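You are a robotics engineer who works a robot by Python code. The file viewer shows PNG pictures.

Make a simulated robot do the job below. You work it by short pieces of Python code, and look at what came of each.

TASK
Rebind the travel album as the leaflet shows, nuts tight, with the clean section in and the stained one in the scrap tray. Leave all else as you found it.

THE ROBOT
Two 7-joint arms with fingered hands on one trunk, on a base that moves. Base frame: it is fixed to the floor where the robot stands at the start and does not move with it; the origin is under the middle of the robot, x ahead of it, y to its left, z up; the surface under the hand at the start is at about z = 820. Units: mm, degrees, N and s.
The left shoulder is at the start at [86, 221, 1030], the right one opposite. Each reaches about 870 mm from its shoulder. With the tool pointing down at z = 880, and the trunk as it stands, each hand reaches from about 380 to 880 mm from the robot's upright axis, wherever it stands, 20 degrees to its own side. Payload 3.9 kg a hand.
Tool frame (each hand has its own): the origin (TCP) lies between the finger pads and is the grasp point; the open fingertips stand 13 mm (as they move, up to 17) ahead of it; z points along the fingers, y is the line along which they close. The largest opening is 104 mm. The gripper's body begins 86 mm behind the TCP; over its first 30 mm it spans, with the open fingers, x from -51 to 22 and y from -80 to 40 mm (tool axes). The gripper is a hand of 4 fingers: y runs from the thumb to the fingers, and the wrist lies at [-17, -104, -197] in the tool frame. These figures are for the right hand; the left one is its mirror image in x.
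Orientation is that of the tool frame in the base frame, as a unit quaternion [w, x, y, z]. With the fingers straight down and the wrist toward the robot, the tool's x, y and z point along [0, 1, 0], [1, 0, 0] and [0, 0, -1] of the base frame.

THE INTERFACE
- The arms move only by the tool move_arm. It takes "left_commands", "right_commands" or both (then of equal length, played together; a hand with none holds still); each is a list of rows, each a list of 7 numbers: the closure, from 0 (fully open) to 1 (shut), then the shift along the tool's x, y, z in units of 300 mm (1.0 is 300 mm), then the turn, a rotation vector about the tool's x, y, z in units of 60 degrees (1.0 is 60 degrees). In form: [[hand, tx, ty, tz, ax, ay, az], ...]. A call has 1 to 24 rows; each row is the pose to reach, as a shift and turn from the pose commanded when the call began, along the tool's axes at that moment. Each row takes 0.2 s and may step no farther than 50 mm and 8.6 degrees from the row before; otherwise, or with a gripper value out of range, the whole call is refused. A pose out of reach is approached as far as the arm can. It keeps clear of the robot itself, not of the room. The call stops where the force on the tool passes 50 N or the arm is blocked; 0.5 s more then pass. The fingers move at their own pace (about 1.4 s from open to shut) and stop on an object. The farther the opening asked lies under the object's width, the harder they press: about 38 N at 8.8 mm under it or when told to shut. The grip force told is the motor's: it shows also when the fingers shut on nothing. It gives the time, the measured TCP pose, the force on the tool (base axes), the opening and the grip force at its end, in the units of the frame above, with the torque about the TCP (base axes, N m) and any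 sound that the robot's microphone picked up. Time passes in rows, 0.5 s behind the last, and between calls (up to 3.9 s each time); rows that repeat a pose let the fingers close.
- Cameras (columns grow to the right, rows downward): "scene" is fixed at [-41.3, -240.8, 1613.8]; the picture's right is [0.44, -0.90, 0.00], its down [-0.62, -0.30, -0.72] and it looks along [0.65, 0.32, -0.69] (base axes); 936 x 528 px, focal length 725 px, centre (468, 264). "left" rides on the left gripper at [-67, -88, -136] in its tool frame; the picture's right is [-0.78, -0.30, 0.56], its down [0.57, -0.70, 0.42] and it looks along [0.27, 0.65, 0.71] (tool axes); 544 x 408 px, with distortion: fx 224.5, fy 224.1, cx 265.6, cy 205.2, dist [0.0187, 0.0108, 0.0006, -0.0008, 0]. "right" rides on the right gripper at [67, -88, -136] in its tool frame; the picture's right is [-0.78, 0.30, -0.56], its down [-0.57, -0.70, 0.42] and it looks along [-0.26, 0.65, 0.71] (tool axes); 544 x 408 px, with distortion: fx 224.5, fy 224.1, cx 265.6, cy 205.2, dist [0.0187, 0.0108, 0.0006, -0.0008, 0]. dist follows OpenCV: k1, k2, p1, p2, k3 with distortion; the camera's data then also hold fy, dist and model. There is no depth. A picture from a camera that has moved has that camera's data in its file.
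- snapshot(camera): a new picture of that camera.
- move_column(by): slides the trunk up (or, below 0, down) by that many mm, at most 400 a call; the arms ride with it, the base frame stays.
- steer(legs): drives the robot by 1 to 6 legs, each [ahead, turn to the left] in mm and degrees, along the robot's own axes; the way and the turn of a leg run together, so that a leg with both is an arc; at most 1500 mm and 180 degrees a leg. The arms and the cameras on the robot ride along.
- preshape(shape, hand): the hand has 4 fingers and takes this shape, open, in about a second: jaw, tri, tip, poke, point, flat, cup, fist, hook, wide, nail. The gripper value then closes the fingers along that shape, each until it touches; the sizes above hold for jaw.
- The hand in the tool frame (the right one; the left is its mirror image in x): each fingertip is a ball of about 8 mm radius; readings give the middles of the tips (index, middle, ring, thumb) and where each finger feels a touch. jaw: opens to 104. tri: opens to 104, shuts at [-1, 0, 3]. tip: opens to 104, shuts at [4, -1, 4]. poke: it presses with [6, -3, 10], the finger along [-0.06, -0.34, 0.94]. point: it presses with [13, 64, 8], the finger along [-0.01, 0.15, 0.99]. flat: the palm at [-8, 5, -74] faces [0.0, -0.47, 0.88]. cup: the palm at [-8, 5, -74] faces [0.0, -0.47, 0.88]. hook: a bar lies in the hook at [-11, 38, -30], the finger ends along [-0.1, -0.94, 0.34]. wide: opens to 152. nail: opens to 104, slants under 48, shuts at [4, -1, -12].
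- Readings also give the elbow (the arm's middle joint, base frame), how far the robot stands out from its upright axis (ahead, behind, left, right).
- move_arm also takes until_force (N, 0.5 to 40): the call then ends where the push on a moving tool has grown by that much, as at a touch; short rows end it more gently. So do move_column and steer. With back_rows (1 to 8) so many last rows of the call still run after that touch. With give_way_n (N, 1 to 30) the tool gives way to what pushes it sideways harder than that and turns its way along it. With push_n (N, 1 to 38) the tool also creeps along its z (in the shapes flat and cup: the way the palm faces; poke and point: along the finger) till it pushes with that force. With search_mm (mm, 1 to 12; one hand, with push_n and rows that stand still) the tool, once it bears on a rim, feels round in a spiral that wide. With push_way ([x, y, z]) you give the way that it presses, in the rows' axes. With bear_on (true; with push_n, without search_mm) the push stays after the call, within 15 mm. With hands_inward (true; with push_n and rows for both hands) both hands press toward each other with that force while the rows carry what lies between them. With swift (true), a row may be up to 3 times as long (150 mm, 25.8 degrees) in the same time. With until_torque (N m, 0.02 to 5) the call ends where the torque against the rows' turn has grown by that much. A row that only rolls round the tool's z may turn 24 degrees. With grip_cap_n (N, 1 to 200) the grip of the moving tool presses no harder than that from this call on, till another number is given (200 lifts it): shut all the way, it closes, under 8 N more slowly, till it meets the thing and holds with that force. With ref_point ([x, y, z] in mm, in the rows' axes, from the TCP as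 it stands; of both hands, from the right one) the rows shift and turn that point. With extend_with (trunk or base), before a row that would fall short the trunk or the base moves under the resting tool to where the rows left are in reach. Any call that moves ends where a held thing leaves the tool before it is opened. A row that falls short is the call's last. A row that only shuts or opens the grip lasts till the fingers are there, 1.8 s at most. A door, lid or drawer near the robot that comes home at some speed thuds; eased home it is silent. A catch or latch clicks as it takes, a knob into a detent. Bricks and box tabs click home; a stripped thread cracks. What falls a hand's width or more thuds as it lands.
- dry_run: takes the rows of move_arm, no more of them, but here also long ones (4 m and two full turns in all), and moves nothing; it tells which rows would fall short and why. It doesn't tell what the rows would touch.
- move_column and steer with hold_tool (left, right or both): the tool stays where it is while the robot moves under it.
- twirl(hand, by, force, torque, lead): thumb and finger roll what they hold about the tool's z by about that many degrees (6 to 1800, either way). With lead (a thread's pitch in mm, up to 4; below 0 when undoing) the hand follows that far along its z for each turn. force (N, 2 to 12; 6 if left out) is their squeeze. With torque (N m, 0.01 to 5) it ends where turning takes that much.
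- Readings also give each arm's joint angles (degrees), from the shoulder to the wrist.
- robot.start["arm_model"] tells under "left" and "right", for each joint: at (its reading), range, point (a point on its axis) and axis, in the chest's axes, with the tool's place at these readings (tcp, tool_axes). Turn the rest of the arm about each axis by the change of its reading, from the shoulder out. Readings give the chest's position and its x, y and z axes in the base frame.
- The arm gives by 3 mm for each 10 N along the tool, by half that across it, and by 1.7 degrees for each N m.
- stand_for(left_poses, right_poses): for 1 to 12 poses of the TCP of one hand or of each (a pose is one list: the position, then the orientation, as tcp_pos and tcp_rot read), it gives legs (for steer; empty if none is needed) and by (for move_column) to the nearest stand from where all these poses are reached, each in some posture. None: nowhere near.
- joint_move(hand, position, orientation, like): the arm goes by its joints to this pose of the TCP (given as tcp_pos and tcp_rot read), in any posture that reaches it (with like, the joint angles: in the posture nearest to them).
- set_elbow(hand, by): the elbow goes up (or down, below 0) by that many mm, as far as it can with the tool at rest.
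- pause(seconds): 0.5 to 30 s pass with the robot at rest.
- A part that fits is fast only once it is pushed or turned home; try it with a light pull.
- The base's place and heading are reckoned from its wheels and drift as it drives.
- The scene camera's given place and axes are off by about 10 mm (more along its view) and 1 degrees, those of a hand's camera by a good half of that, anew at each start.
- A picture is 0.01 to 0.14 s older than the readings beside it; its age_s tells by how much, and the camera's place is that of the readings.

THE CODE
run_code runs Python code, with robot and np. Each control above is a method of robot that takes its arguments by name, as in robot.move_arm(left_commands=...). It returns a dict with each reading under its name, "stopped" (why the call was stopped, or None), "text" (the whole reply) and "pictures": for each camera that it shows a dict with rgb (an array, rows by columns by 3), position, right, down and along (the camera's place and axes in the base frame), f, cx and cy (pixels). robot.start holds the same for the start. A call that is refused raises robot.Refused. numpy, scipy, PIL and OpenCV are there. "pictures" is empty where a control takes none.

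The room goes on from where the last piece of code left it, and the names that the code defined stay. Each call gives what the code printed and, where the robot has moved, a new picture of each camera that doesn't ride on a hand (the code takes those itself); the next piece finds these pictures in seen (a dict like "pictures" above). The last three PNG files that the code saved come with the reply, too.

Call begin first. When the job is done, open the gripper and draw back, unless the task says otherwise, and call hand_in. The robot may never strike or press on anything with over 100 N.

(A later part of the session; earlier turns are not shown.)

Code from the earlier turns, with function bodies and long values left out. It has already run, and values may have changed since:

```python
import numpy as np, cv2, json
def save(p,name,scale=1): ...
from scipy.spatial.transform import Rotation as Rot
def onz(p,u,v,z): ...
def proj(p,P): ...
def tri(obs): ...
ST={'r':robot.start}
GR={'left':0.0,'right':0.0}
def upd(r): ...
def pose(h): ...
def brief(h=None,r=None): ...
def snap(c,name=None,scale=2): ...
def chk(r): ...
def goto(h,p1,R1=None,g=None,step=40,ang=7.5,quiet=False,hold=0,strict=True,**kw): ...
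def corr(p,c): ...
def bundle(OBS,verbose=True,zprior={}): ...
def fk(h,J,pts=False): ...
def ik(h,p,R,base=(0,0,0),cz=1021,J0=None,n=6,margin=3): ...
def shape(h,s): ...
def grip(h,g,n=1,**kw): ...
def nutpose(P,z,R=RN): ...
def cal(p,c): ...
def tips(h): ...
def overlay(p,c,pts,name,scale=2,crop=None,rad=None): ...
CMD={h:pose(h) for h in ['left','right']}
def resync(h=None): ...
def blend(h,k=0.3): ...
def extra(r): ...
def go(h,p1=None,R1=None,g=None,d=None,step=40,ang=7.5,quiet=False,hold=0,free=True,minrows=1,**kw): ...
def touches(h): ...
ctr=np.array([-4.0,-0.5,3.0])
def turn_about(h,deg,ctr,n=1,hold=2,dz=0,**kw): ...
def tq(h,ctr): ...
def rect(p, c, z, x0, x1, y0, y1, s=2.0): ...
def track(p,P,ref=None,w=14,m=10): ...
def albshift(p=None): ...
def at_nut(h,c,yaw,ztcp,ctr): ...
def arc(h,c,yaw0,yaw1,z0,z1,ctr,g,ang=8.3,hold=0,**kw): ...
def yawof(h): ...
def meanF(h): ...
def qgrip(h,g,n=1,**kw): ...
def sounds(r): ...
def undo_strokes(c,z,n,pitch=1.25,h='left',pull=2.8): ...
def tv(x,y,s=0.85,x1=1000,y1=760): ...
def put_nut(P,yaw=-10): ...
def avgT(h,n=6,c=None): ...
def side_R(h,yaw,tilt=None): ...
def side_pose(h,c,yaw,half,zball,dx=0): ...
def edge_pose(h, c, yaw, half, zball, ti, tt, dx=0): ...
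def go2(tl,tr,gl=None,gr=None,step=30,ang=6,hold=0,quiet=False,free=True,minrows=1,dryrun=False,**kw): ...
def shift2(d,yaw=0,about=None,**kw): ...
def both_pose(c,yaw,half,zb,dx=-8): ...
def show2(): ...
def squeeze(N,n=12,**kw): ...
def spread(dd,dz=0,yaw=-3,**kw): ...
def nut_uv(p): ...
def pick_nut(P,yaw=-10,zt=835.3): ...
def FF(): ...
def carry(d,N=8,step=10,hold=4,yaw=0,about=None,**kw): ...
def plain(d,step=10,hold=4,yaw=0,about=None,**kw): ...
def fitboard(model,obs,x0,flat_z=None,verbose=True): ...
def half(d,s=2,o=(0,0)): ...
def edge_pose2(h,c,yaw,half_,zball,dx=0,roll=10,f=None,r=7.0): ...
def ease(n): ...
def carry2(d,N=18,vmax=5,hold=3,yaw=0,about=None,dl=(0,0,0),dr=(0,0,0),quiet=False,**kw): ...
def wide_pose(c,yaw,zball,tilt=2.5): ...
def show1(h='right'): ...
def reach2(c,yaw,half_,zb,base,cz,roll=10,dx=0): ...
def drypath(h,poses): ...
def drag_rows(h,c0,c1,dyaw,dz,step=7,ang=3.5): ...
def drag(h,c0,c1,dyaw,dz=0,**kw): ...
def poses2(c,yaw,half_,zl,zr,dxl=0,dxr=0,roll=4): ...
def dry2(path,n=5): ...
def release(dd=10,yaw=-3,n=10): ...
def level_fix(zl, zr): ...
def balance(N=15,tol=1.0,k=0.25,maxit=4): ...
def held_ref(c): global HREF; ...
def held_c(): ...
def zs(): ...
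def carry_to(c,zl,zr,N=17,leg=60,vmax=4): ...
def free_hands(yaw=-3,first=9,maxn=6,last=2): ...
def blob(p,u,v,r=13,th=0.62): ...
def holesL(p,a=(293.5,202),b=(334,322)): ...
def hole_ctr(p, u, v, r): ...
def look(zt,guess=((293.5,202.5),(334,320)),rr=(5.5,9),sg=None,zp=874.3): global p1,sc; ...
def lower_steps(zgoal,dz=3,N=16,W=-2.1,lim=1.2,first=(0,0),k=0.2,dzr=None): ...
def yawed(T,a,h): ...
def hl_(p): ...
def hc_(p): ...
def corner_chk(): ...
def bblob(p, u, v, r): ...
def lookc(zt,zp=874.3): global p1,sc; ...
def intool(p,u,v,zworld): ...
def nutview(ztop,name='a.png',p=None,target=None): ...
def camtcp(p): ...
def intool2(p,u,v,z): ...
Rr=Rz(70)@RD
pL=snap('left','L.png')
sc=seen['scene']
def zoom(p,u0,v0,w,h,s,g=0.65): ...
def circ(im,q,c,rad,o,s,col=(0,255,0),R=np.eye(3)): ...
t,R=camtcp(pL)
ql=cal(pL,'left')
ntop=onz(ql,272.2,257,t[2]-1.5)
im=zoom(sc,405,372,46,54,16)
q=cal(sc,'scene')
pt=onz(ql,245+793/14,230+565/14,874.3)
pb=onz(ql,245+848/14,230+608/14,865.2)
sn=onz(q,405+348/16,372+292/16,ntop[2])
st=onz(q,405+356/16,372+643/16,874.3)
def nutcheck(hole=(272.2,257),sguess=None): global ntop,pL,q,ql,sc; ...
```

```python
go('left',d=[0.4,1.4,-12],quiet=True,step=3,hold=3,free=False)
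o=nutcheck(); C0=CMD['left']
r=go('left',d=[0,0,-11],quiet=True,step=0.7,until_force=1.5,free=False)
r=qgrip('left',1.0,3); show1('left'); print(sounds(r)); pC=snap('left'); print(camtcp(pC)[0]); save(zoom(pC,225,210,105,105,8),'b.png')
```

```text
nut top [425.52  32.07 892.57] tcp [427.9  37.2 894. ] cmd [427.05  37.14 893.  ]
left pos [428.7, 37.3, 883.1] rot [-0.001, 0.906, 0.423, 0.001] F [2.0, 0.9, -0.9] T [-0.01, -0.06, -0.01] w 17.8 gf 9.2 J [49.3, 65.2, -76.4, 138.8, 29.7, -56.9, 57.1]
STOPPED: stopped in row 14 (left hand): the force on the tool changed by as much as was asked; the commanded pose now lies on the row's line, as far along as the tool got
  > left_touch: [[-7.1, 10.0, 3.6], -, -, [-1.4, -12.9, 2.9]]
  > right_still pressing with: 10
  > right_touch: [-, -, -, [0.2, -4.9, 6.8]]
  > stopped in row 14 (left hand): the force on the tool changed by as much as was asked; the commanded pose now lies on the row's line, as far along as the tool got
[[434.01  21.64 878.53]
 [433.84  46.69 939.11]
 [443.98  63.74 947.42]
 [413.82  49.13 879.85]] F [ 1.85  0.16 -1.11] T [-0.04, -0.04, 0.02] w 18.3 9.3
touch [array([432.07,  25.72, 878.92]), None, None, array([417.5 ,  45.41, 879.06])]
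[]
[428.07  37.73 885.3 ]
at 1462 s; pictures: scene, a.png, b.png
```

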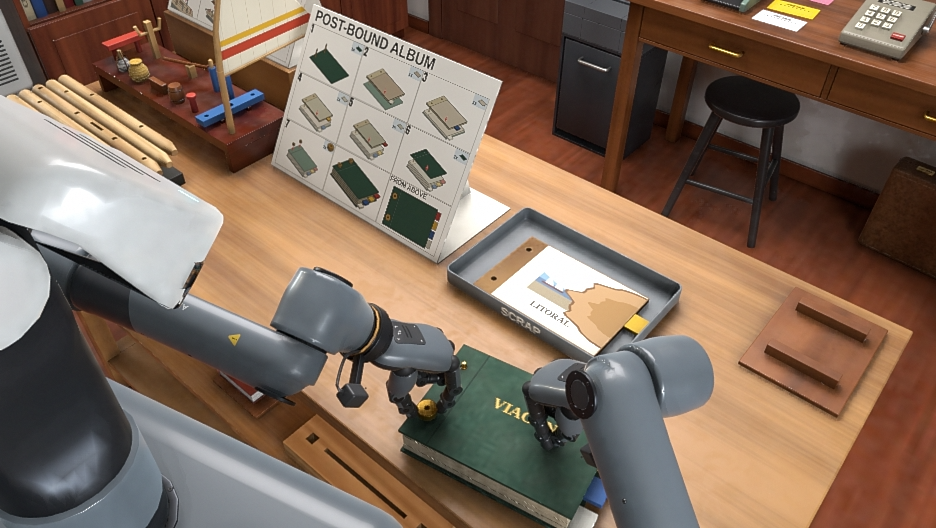

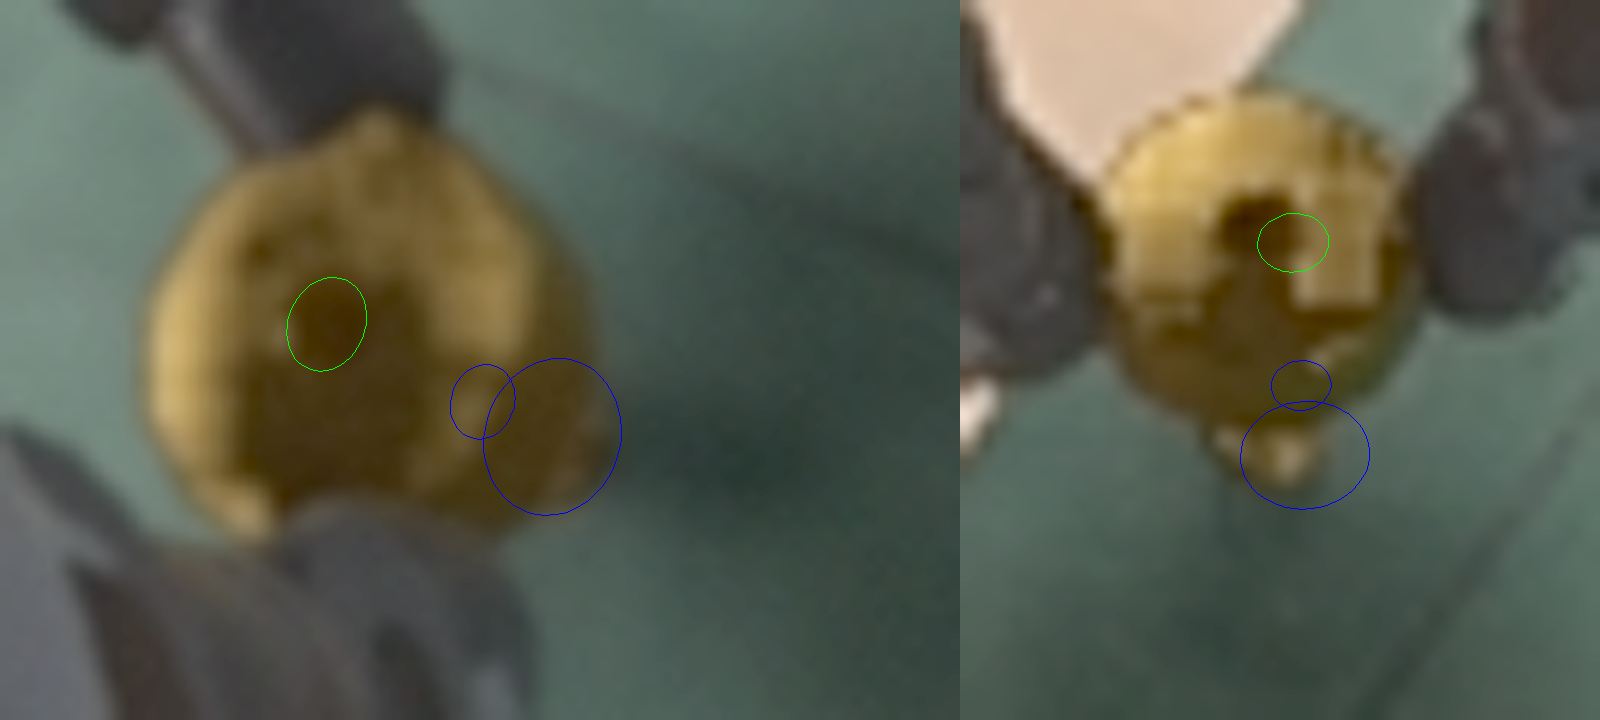

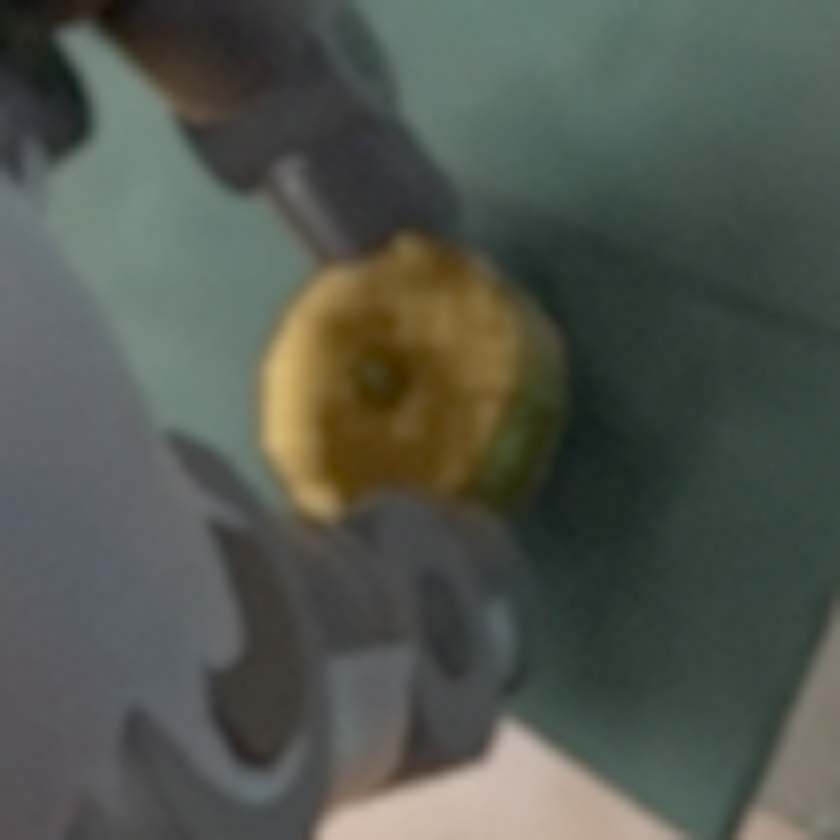

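```python
p,R=CMD['left']; cN=(p+R@ctr)[:2]+[0.5,0.0]; print(cN,yawof('left'))
z=882.3
go('left',*at_nut('left',cN,-40,z,ctr),quiet=True,free=False,hold=4); print(meanF('left'))
for y0,y1 in ((-40,-70),(-70,-100),(-100,-130)):
    r=arc('left',cN,y0,y1,z,z-0.083,ctr,1.0,hold=4); z-=0.083
    print(y1,meanF('left'),tq('left',ctr),r['left_grip_width'],r['left_tcp_pos'],sounds(r))
r=go('left',d=[0,0,3.2],quiet=True,free=False,hold=5); print('pull',meanF('left'),r['left_tcp_pos'],sounds(r))
r=go('left',d=[0,0,-3.2],quiet=True,free=False,hold=3); print(meanF('left'),meanF('right'))
pC=snap('left'); save(zoom(pC,225,210,105,105,8),'b.png')
```

```text
[426.25  34.56] -39.793114327423226
[0.33 1.24 0.73]
-70 [-0.31 -1.08 -0.62] [-0.04  0.    0.07] 18.8 [429.3, 33.7, 883.4] []
-100 [-1.16 -1.39 -0.66] [-0.03  0.    0.01] 19.0 [429.9, 32.1, 882.3] []
-130 [-3.05  0.39 -0.42] [0.02 0.   0.01] 19.1 [428.9, 29.8, 882.5] []
pull [-2.31 -1.35 -4.15] [427.8, 31.4, 884.2] []
[-2.63  0.74 -0.2 ] [-1.14 -1.84  9.33]
at 1471 s; pictures: scene, b.png
```

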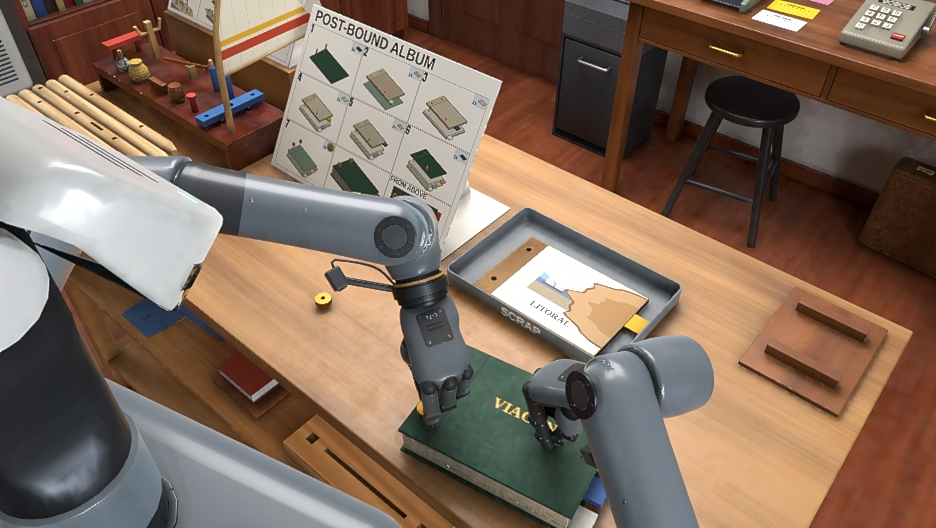

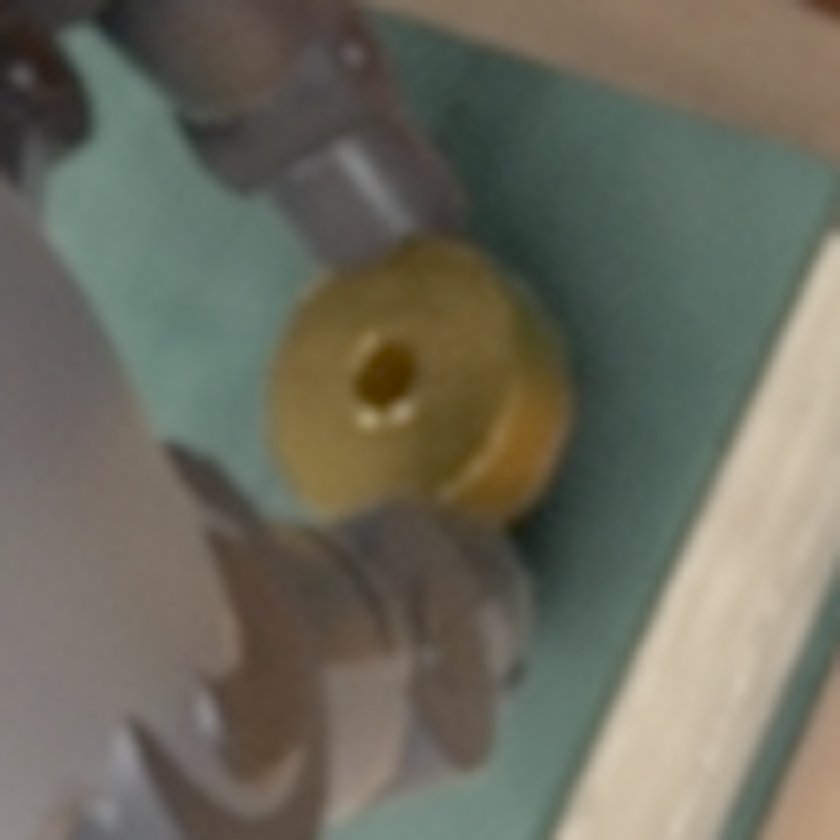

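```python
TURN={'near':90.0}
def do_strokes(key,c,z,n,ya,yb,tlim=0.07,zmin=879.3):
    c=np.array(c,float)
    for i in range(n):
        qgrip('left',0.67)
        y=yawof('left')
        arc('left',c,y,ya,z,z,ctr,0.67,hold=1)
        qgrip('left',1.0,1,grip_cap_n=9); r=qgrip('left',1.0,3); F0=meanF('left'); s=sounds(r); T0=tq('left',ctr)[2]
        if r['left_grip_width']<15: raise RuntimeError('nut missed')
        z1=max(zmin,z-(ya-yb)/360)
        r=arc('left',c,ya,yb,z,z1,ctr,1.0,hold=3,ang=7.5,until_torque=tlim); F1=meanF('left'); s+=sounds(r); z=z1
        T,_=avgT('left',2); ye=yawof('left'); TURN[key]+=ya-ye
        print(i,'turn %.0f z %.2f'%(TURN[key],z),'F0',F0,'F1',F1,'T0 %.2f T %.3f'%(T0,T[2]),'w',r['left_grip_width'],c,s)
        if r['stopped']: return c,z,True
        c=c+np.clip(0.12*(F0+F1)[:2]/2,-0.3,0.3)
    return c,z,False
cN=cN+[-0.4,0.1]
cN,zN,st=do_strokes('near',cN,883.1,6,-40,-130)
print(meanF('right'))
```

```text
0 turn 180 z 882.85 F0 [-0.42 -0.67  0.31] F1 [-0.59  2.69  1.02] T0 0.06 T 0.028 w 20.4 [425.85  34.66] []
1 turn 269 z 882.60 F0 [-0.53 -0.35  0.02] F1 [-0.57  1.85  0.18] T0 0.02 T 0.027 w 20.0 [425.79  34.78] []
2 turn 359 z 882.35 F0 [ 0.66 -1.34  0.1 ] F1 [-0.39  2.49  0.11] T0 0.03 T 0.024 w 18.5 [425.72  34.87] []
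3 turn 449 z 882.10 F0 [ 0.85 -2.07  0.11] F1 [-0.63  4.18  1.23] T0 0.00 T 0.038 w 18.3 [425.74  34.94] []
4 turn 539 z 881.85 F0 [ 0.03 -1.28 -0.11] F1 [-0.89  4.1   0.15] T0 -0.03 T 0.017 w 18.8 [425.75  35.07] []
5 turn 629 z 881.60 F0 [-0.2  -0.82  0.28] F1 [-0.15  4.11  0.11] T0 0.01 T 0.043 w 19.1 [425.7   35.24] []
[-1.14 -3.71  9.55]
at 1534 s; pictures: scene
```

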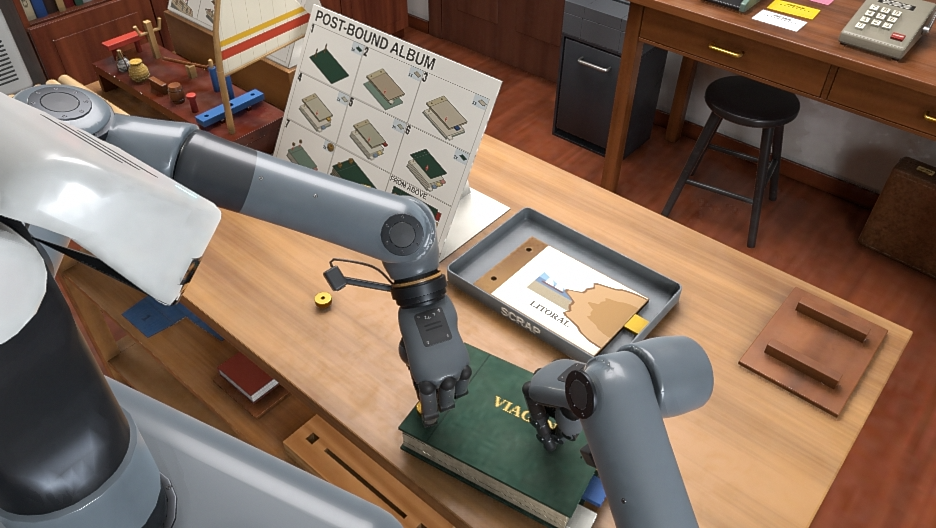

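```python
ctr0=ctr.copy(); ctr=np.array([-3.3,-0.5,3.0])
cN=cN+[0.4,0.3]
cN,zN,st=do_strokes('near',cN,zN,7,-40,-130)
print(meanF('right')); pC=snap('left'); save(zoom(pC,225,210,105,105,8),'b.png')
```

```text
0 turn 719 z 881.35 F0 [-0.48 -0.36 -0.13] F1 [0.73 3.17 0.15] T0 0.03 T 0.017 w 19.1 [426.08  35.74] []
1 turn 809 z 881.10 F0 [ 1.3  -2.43  0.15] F1 [-0.22  3.32 -0.3 ] T0 0.05 T 0.039 w 17.9 [426.1  35.9] []
2 turn 899 z 880.85 F0 [ 1.24 -2.17 -0.22] F1 [0.41 2.94 0.48] T0 -0.01 T 0.023 w 14.3 [426.16  35.96] []
3 turn 988 z 880.60 F0 [-0.72 -0.5   0.  ] F1 [0.11 3.99 0.77] T0 0.01 T 0.043 w 20.2 [426.26  36.  ] []
4 turn 1078 z 880.35 F0 [ 0.58 -1.85 -0.05] F1 [-0.45  2.95  0.08] T0 -0.03 T 0.027 w 19.1 [426.22  36.21] []
5 turn 1168 z 880.10 F0 [ 1.36 -2.49 -0.17] F1 [ 0.43  2.53 -0.03] T0 0.02 T 0.047 w 17.8 [426.23  36.28] []
6 turn 1258 z 879.85 F0 [ 1.24 -2.14  0.1 ] F1 [-0.83  4.16  0.47] T0 0.02 T 0.026 w 18.6 [426.34  36.28] []
[-1.15 -2.2  10.07]
at 1608 s; pictures: scene, b.png
```

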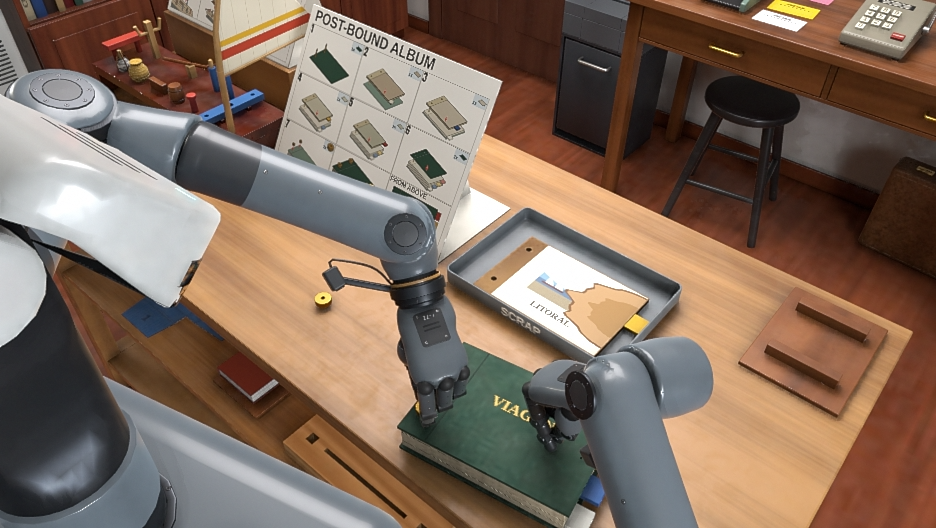

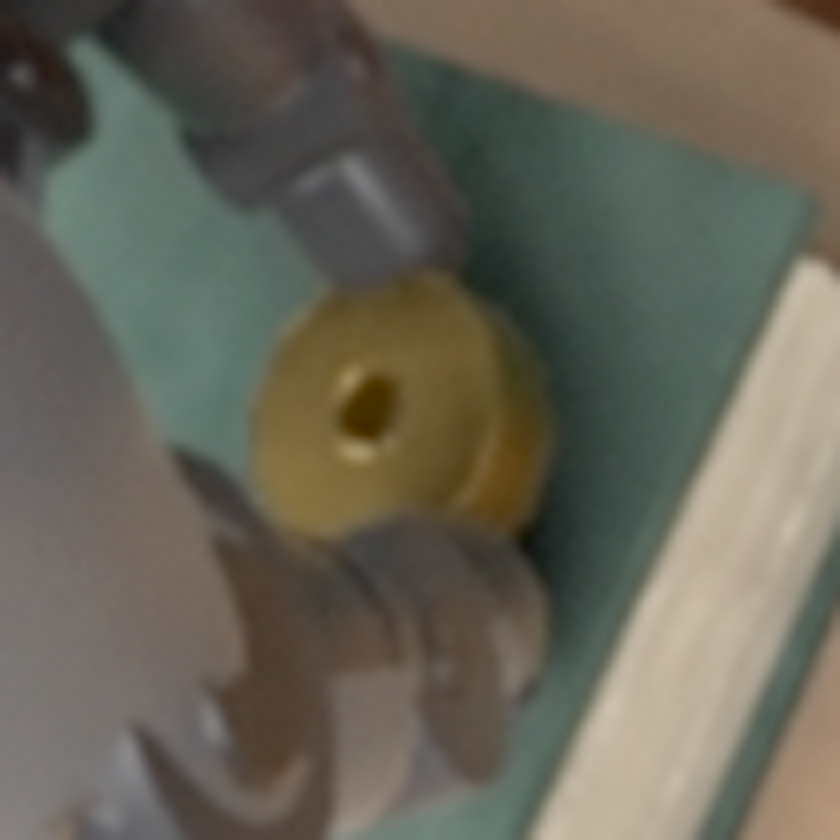

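```python
print(pose('left')[0],CMD['left'][0],camtcp(pC)[0],Rot.from_matrix(CMD['left'][1].T@pose('left')[1]).as_rotvec(degrees=True))
print(ST['r']['left_fingertips'],intool2(pC,271,261.3,camtcp(pC)[0][2]-1.5)); brief('left')
albshift()
def arc2(c0,c1,ya,yb,z0,z1,g,ang=7.5,hold=0,**kw):
    h='left'; n=int(np.ceil(abs(yb-ya)/ang)); p0,R0=CMD[h]; rows=[]
    for i in range(1,n+1):
        s=i/n; p,R=at_nut(h,c0+(c1-c0)*s,ya+(yb-ya)*s,z0+(z1-z0)*s,ctr)
        rows.append([float(g)]+list(map(float,R0.T@(p-p0)/300))+list(map(float,Rot.from_matrix(R0.T@R).as_rotvec(degrees=True)/60)))
    rows+=[rows[-1]]*hold; GR[h]=g
    r=upd(robot.move_arm(left_commands=rows,**kw))
    if chk(r):
        resync(h); extra(r)
        if 'until_torque' not in kw or 'out of reach' in r['text']: raise RuntimeError('arc short')
    else: CMD[h]=(p,R)
    return r
def strokes2(key,S,n,ya,yb,tlim=0.07,zmin=879.3):
    for i in range(n):
        qgrip('left',0.67); y=yawof('left')
        cs=S['a']+(S['b']-S['a'])*np.clip((y-ya)/(yb-ya),0,1)
        arc2(cs,S['a'],y,ya,S['z'],S['z'],0.67,ang=8.3,hold=1)
        qgrip('left',1.0,1,grip_cap_n=9); r=qgrip('left',1.0,3); F0=meanF('left'); s=sounds(r)
        if r['left_grip_width']<12: raise RuntimeError('nut missed')
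        z1=max(zmin,S['z']-(ya-yb)/360)
        r=arc2(S['a'],S['b'],ya,yb,S['z'],z1,1.0,hold=3,until_torque=tlim); F1=meanF('left'); s+=sounds(r); S['z']=z1
        T,_=avgT('left',3); ye=yawof('left'); TURN[key]+=ya-ye
        print(i,'turn %.0f z %.2f'%(TURN[key],z1),'F0',F0,'F1',F1,'T %.3f'%T[2],'w',r['left_grip_width'],S['a'],S['b'],s)
        S['a']=S['a']+np.clip(0.2*F0[:2],-0.6,0.6)
        if r['stopped']: return True
        S['b']=S['b']+np.clip(0.2*F1[:2],-0.6,0.6)
    return False
SN={'a':cN+[0.4,-0.7],'b':cN+[-0.2,1.3],'z':zN}
st=strokes2('near',SN,1,-40,-130)
```

```text
[426.7  33.3 881.3] [428.55  33.78 879.85] [426.85  34.62 881.22] [-0.47  0.05 -0.12]
[[-8.4, 14.8, 4.6], [10.9, -1.9, -56.6], [29.7, -3.9, -63.3], [-0.2, -20.6, 2.9]] [-2.41 -1.    1.49]
left pos [426.7, 33.3, 881.3] rot [0.004, 0.94, -0.341, -0.001] F [-0.2, 3.5, 0.3] T [0.01, 0.02, 0.0] w 18.1 gf 8.8 J [86.0, 55.0, -92.7, 109.9, 130.0, -55.4, -77.6]
{'A': (array([ 3.22, -2.93], dtype=float32), 0.65), 'B': (array([3.97, 4.59], dtype=float32), 0.97), 'C': (array([-2.93,  3.26], dtype=float32), 0.67), 'D': (array([ 1.37, -2.94], dtype=float32), 0.82), 'N1': (array([-1.82,  7.33], dtype=float32), 0.35), 'N2': (array([-7.61, -7.87], dtype=float32), 0.42)}
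0 turn 1348 z 879.60 F0 [-0.37 -0.11  0.13] F1 [-0.69  4.   -0.22] T 0.047 w 17.7 [426.76  35.7 ] [426.16  37.7 ] []
at 1618 s; pictures: scene
```

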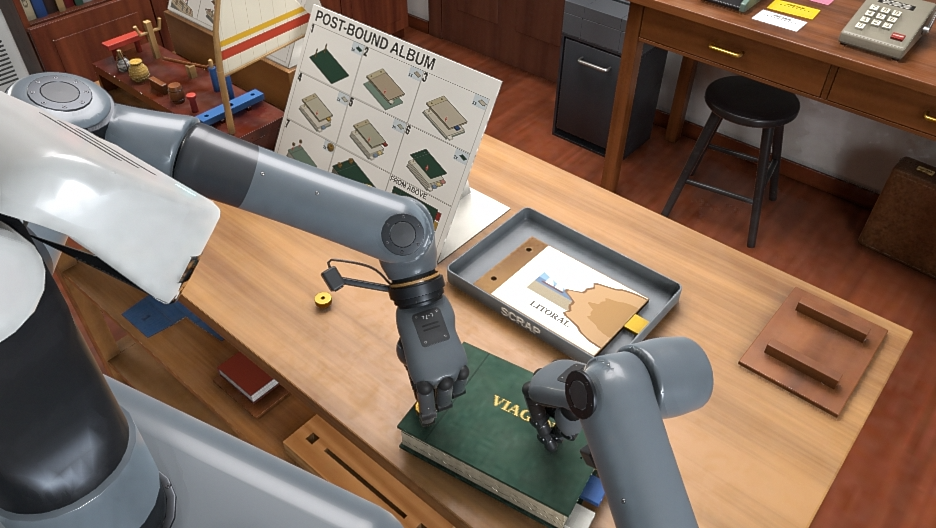

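```python
SN['b']=SN['b']-[0,0.6]
st=strokes2('near',SN,2,-40,-130)
print(meanF('right')); pR=snap('right','R.png'); pC=snap('left'); save(zoom(pC,225,210,105,105,8),'b.png')
```

```text
0 turn 1437 z 879.35 F0 [-1.9   0.15 -0.19] F1 [-1.19  9.86 16.32] T 0.075 w 4.8 [426.69  35.68] [426.03  37.7 ] []
  > left_touch: [-, -, -, [3.2, 0.6, 1.3]]
  > right_still pressing with: 10
  > right_touch: [[10.5, -10.7, 6.7], -, -, [-8.8, -1.5, 6.8]]
  > stopped in row 10 (left hand): the held thing left the tool; the commanded pose is now the measured one
1 turn 1495 z 879.30 F0 [-1.72 -2.04  0.08] F1 [-1.7  5.6  1. ] T 0.024 w 10.7 [426.31  35.71] [425.79  38.3 ] []
[0.89 0.52 9.08]
at 1645 s; pictures: scene, R.png, b.png
```

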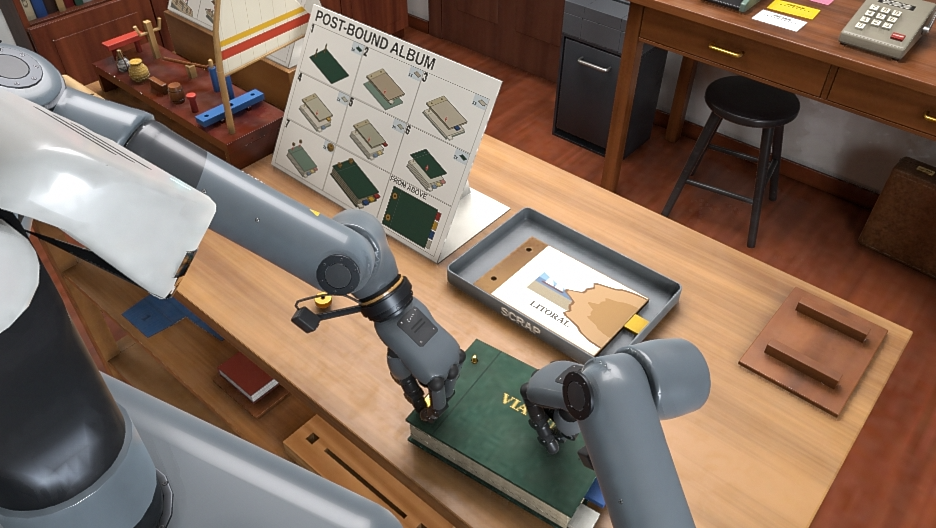

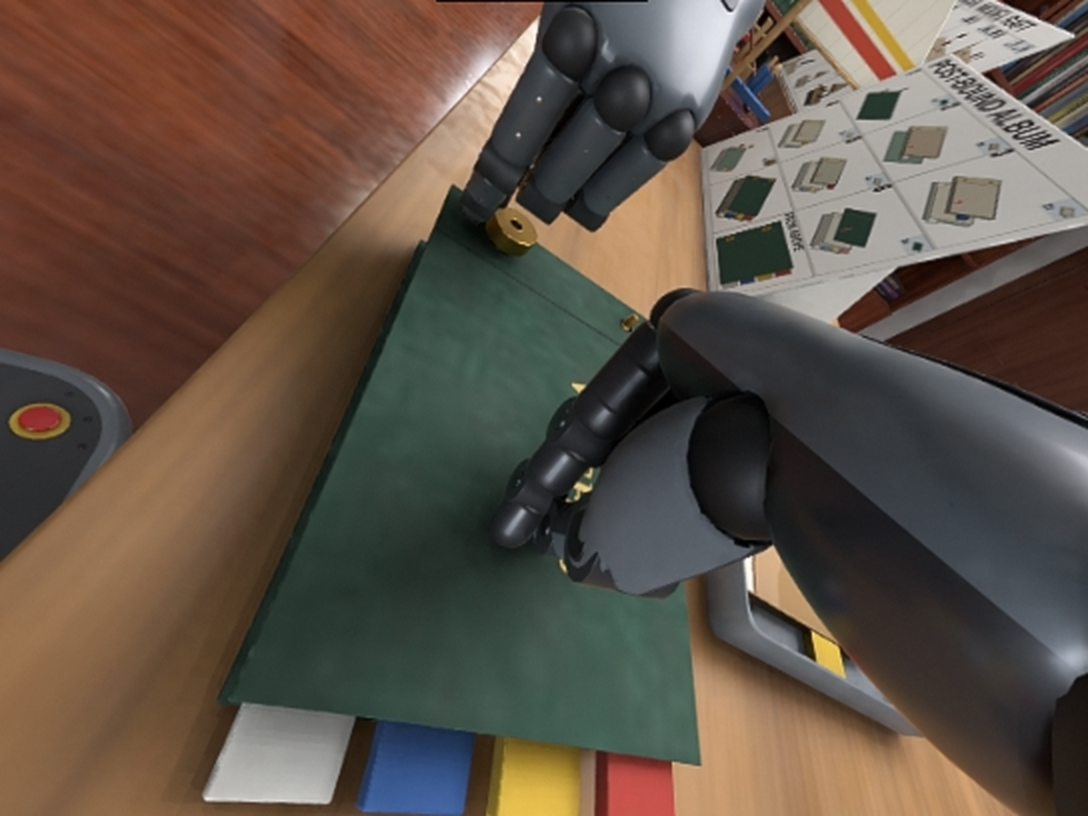

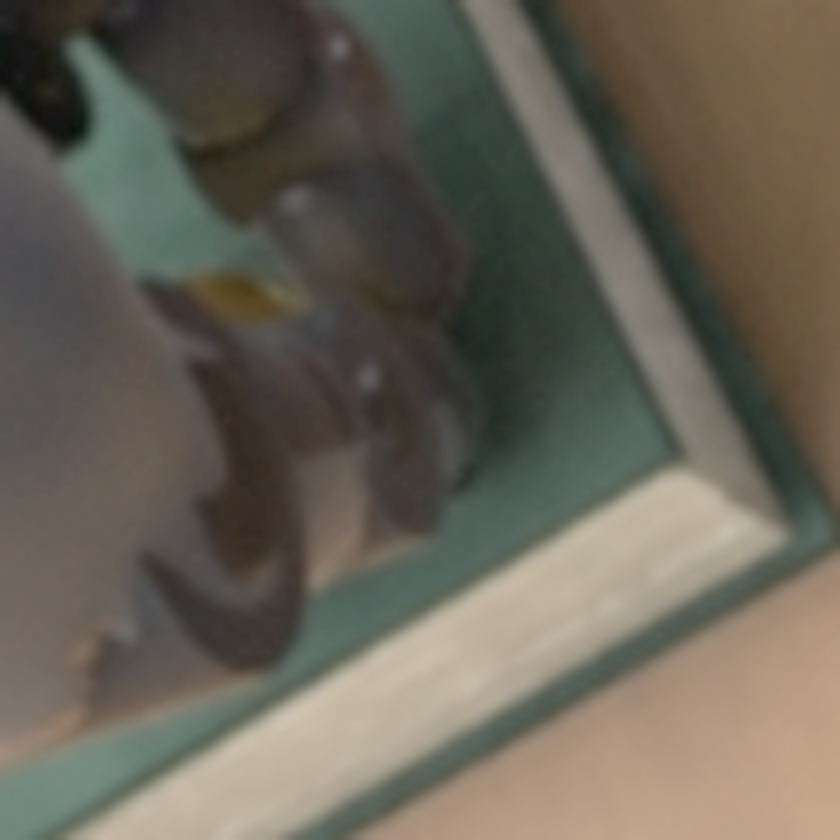

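```python
show1('left')
qgrip('left',0.55,3); show1('left')
go('left',d=[0,0,45],quiet=True,step=8,hold=2,free=False)
pL=snap('left','L.png'); pR=snap('right'); sc=snap('scene')
save(zoom(pR,225,85,110,95,9),'a.png'); save(zoom(sc,390,330,130,130,7),'b.png')
```

```text
[[418.49  31.01 876.82]
 [438.52  40.76 936.4 ]
 [457.5   41.47 943.19]
 [426.07  43.39 877.69]] F [-2.67  5.93  1.99] T [0.03, -0.01, -0.01] w 9.0 8.7
touch [None, None, None, array([427.19,  38.38, 876.9 ])]
[[414.5   13.23 875.89]
 [439.    43.8  925.51]
 [457.65  44.44 934.44]
 [432.    72.87 876.78]] F [-0.16  0.34 -0.29] T [0.0, 0.03, 0.01] w 46.5 0.0
touch []
at 1651 s; pictures: scene, L.png, a.png, b.png
```

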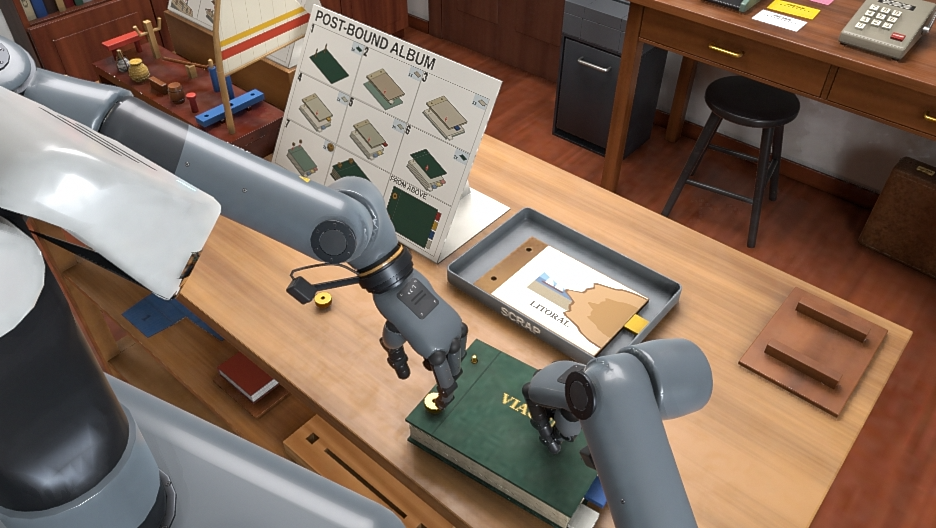

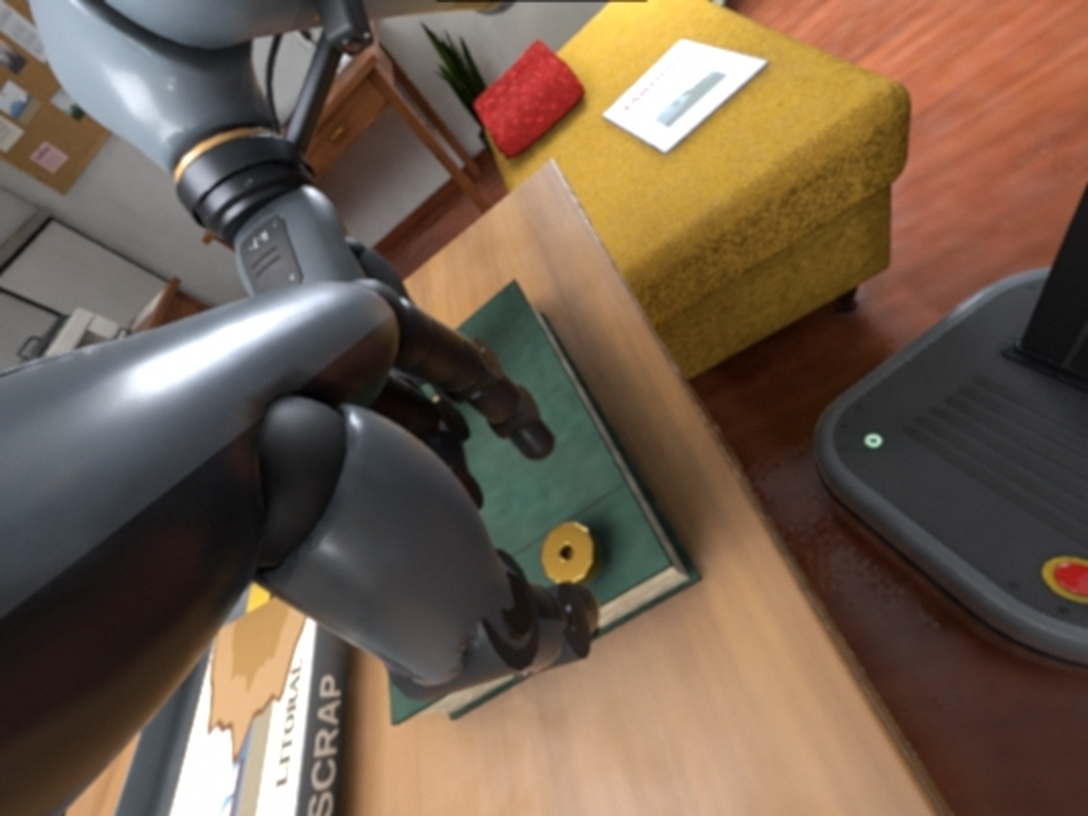

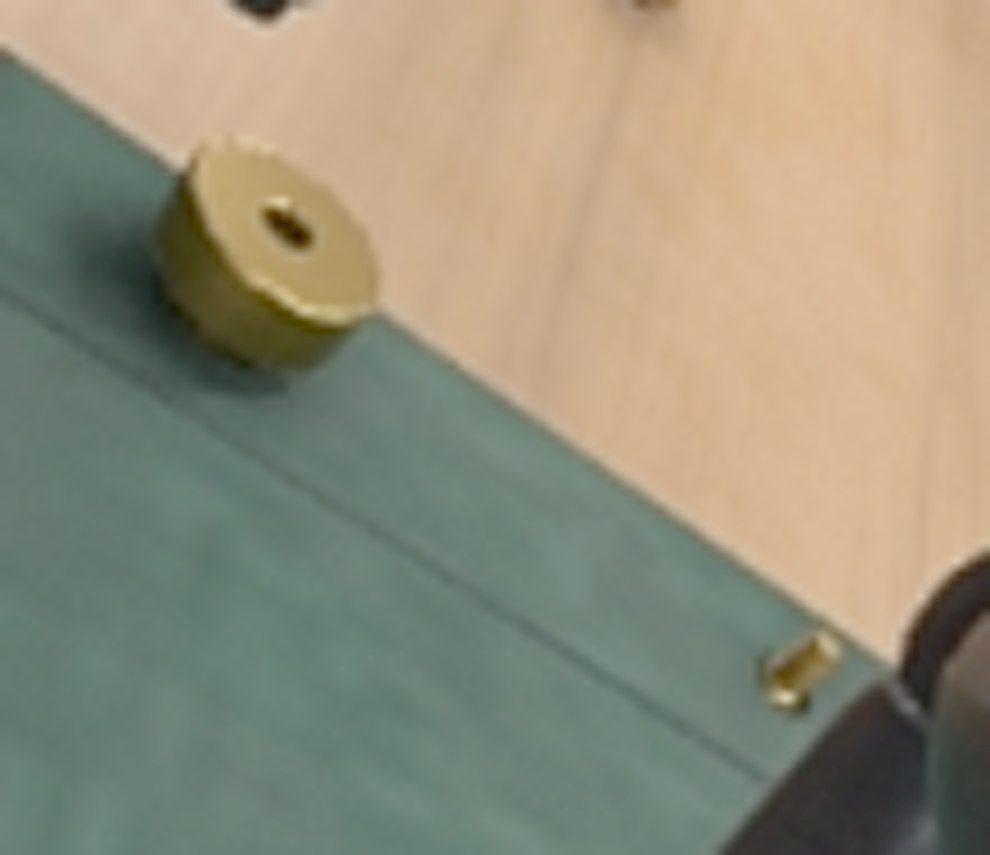

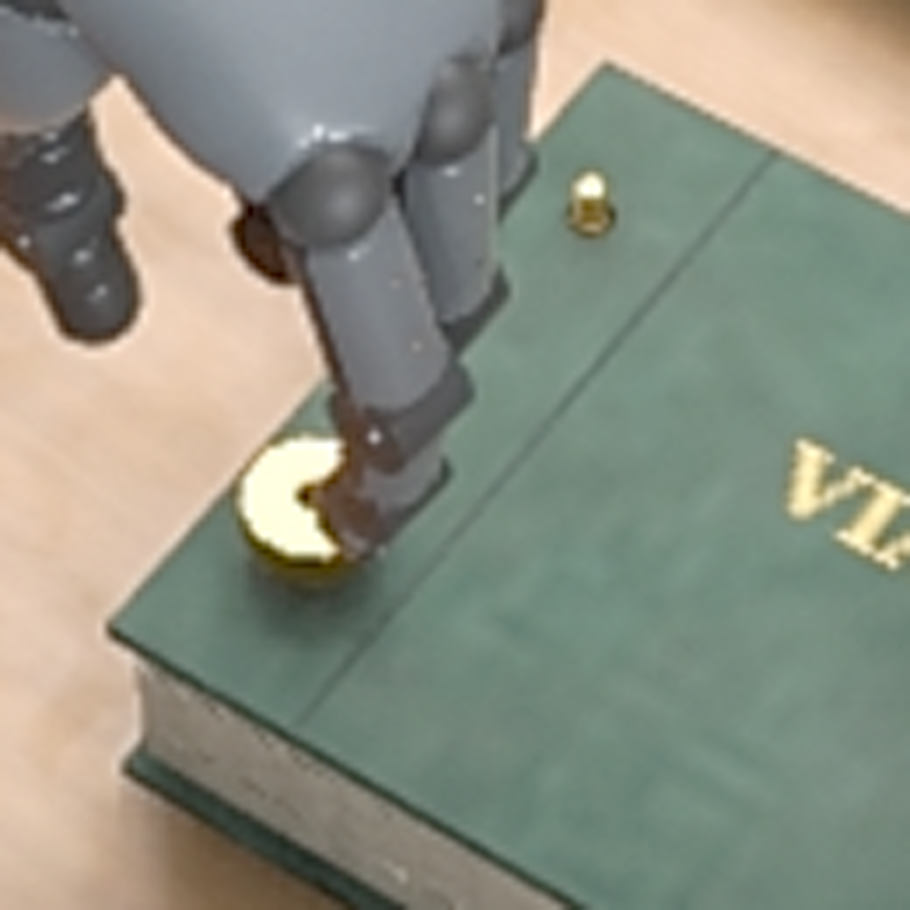

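```python
qr=cal(pR,'right'); q=cal(sc,'scene'); ql=cal(pL,'left')
print('nut',tri([(qr,257.0,110.0),(q,434.6,401.0),(ql,283,276)]),tri([(qr,257.0,110.0),(q,434.6,401.0)]))
print('post',tri([(qr,317.0,156.7),(q,474.4,356.6)]))
for nm,qq,a,b in (('right',qr,(257,110),(317,156.7)),('scene',q,(434.6,401),(474.4,356.6))):
    P=onz(qq,*b,874.3)
    for z in (877,878.8,880.5,882): 
        N=onz(qq,*a,z); print(nm,z,N,P,np.linalg.norm((P-N)[:2]).round(1),np.degrees(np.arctan2(*(P-N)[1::-1])).round(1))
print(onz(ql,283,276,879))
```

```text
nut (array([439.82,  30.79, 879.58]), array([1.2, 0.2, 1. ])) (array([440.49,  31.05, 879.39]), array([0.7, 0.7]))
post (array([530.63,  19.96, 873.58]), array([0.5, 0.5]))
right 877 [442.7   35.54 877.  ] [530.45  19.09 874.3 ] 89.3 -10.6
right 878.8 [441.64  32.64 878.8 ] [530.45  19.09 874.3 ] 89.8 -8.7
right 880.5 [440.64  29.9  880.5 ] [530.45  19.09 874.3 ] 90.5 -6.9
right 882 [439.76  27.48 882.  ] [530.45  19.09 874.3 ] 91.1 -5.3
scene 877 [441.19  31.78 877.  ] [529.5  19.8 874.3] 89.1 -7.7
scene 878.8 [440.05  31.11 878.8 ] [529.5  19.8 874.3] 90.2 -7.2
scene 880.5 [438.96  30.47 880.5 ] [529.5  19.8 874.3] 91.2 -6.7
scene 882 [438.01  29.91 882.  ] [529.5  19.8 874.3] 92.0 -6.3
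[439.02  30.72 879.  ]
at 1651 s; pictures: none, as the robot has not moved
```

```python
resync('right'); go('right',d=[0,0,40],quiet=True,step=10)
shape('right','jaw'); grip('right',1.0,2,grip_cap_n=20)
go('left',d=[0,0,15],quiet=True)
shape('left','tri')
for g in (0.55,0.67,0.8): grip('left',g,2)
pL=snap('left','L.png')
```

```text
right jaw [[11.4, 53.3, 4.7], [-11.1, 51.8, 5.6], [-33.4, 49.5, 2.4], [-1.6, -55.0, 3.3]] 92.3
right g 1.0 [[6.9, 2.1, 2.4], [-11.0, 2.2, 2.5], [-30.5, 5.0, 1.4], [-1.6, -3.8, 1.2]] w 0.1 gf 20.0 F [0.1, 0.4, -0.1] T [-0.01, 0.01, -0.01]
left tri [[-11.5, 57.7, 2.0], [10.5, 55.1, 3.8], [29.5, -7.4, -54.8], [0.5, -58.8, 0.7]] 94.8
left g 0.55 [[-10.0, 31.1, 3.9], [11.4, 30.6, 4.5], [29.5, -7.4, -54.8], [-0.4, -31.7, 3.3]] w 46.6 gf 0.0 F [-0.1, -0.3, -0.5] T [0.01, -0.01, 0.0]
left g 0.67 [[-8.9, 24.2, 4.1], [10.5, 25.6, 4.9], [29.5, -7.4, -54.8], [-0.3, -26.3, 3.3]] w 32.2 gf 0.0 F [-0.4, 0.9, 0.6] T [0.01, -0.01, -0.02]
left g 0.8 [[-8.0, 18.2, 3.7], [10.6, 17.9, 4.6], [29.5, -7.4, -54.8], [0.3, -18.6, 3.0]] w 20.1 gf 0.0 F [0.6, 0.0, -0.2] T [-0.03, -0.02, 0.03]
at 1664 s; pictures: scene, L.png
```

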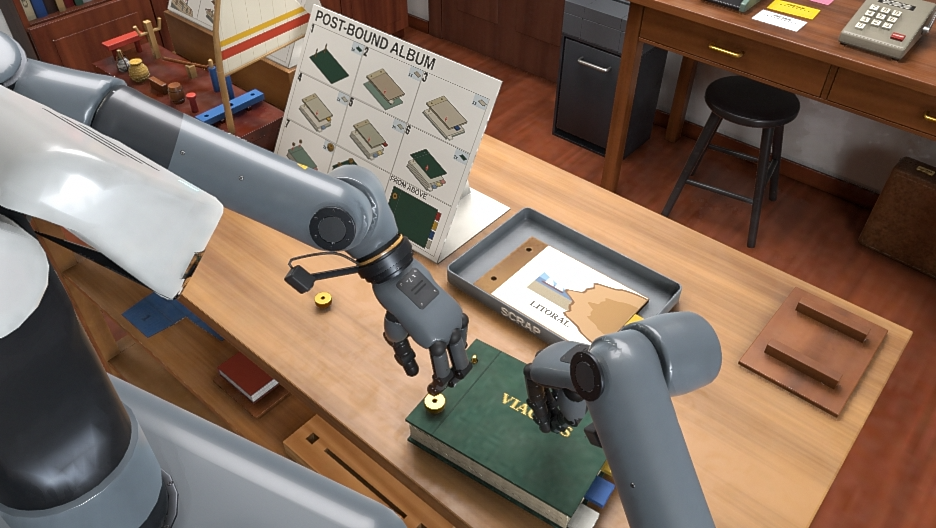

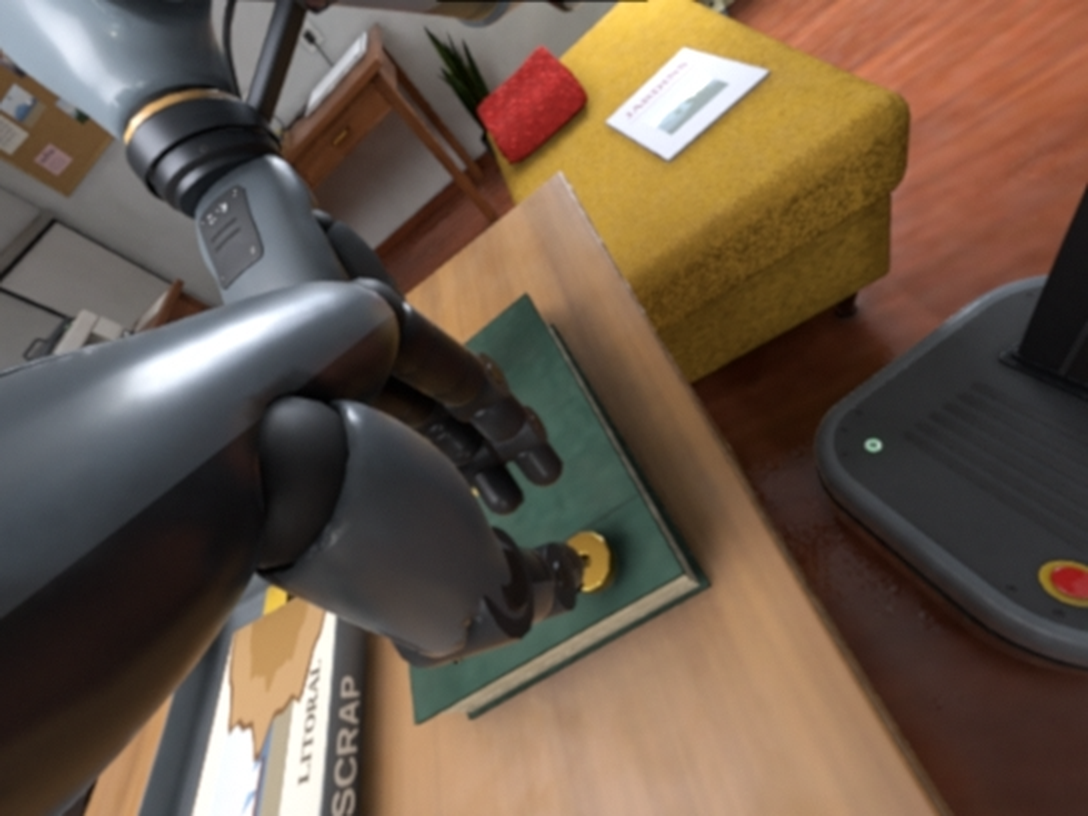

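```python
go('right',[450,-112,890],Rr,quiet=True,step=15)
r=go('right',[450,-112,870],Rr,quiet=True,step=1.5,until_force=3)
r=qgrip('right',1.0,10,push_n=18,bear_on=True); resync('right'); show1('right')
ctr=np.array([1.0,0.3,3.0]); cN=np.array([440.8,32.0])
go('left',*at_nut('left',cN,-40,915,ctr),g=0.62,quiet=True,free=False,hold=1)
go('left',*at_nut('left',cN,-40,880,ctr),quiet=True,free=False,step=4,hold=3,until_force=2.5)
def nutview2(name='a.png',tg=(1.0,1.5,1.5)):
    p=snap('left'); qq=cal(p,'left'); t,R=camtcp(p); c=t+R@np.array(tg); c[2]=879.2
    o=(220,210); im=zoom(p,*o,105,105,9); circ(im,qq,c,12,o,9); circ(im,qq,c,2.7,o,9)
    for ax,col in ((0,(255,0,0)),(1,(0,0,255))):
        cv2.polylines(im,[((proj(qq,np.array([c,c+R[:,ax]*5]))-o)*9).astype(np.int32)],False,col,1)
    save(im,name); print('cam tcp',t,'read',pose('left')[0],'cmd',CMD['left'][0]); return p
pL=nutview2(); show1('left')
```

```text
right pos [449.9, -112.5, 878.5] rot [-0.003, 0.173, 0.985, -0.003] F [0.4, 1.1, 1.2] T [0.0, -0.02, -0.04] w 0.1 gf 19.7 J [9.4, 36.3, -20.5, 128.7, 58.0, -83.2, -22.8]
STOPPED: stopped in row 8 (right hand): the force on the tool changed by as much as was asked; the commanded pose now lies on the row's line, as far along as the tool got
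  > stopped in row 8 (right hand): the force on the tool changed by as much as was asked; the commanded pose now lies on the row's line, as far along as the tool got
[[ 442.96 -107.58  874.42]
 [ 461.09 -110.96  873.58]
 [ 480.38 -115.29  875.94]
 [ 451.08 -111.9   876.39]] F [ 0.41  1.86 15.52] T [0.08, 0.12, -0.03] w 0.1 20.7
touch [array([ 442.37, -105.65,  870.22]), None, None, None]
cam tcp [440.02  31.56 881.48] read [441.8  31.1 880.8] cmd [439.93  31.43 880.  ]
[[456.48   6.23 877.11]
 [470.55  21.06 876.89]
 [454.82  58.4  935.69]
 [419.81  49.07 877.45]] F [ 0.23  0.34 -0.5 ] T [0.0, -0.03, -0.01] w 38.7 0.0
touch []
at 1674 s; pictures: scene, a.png
```

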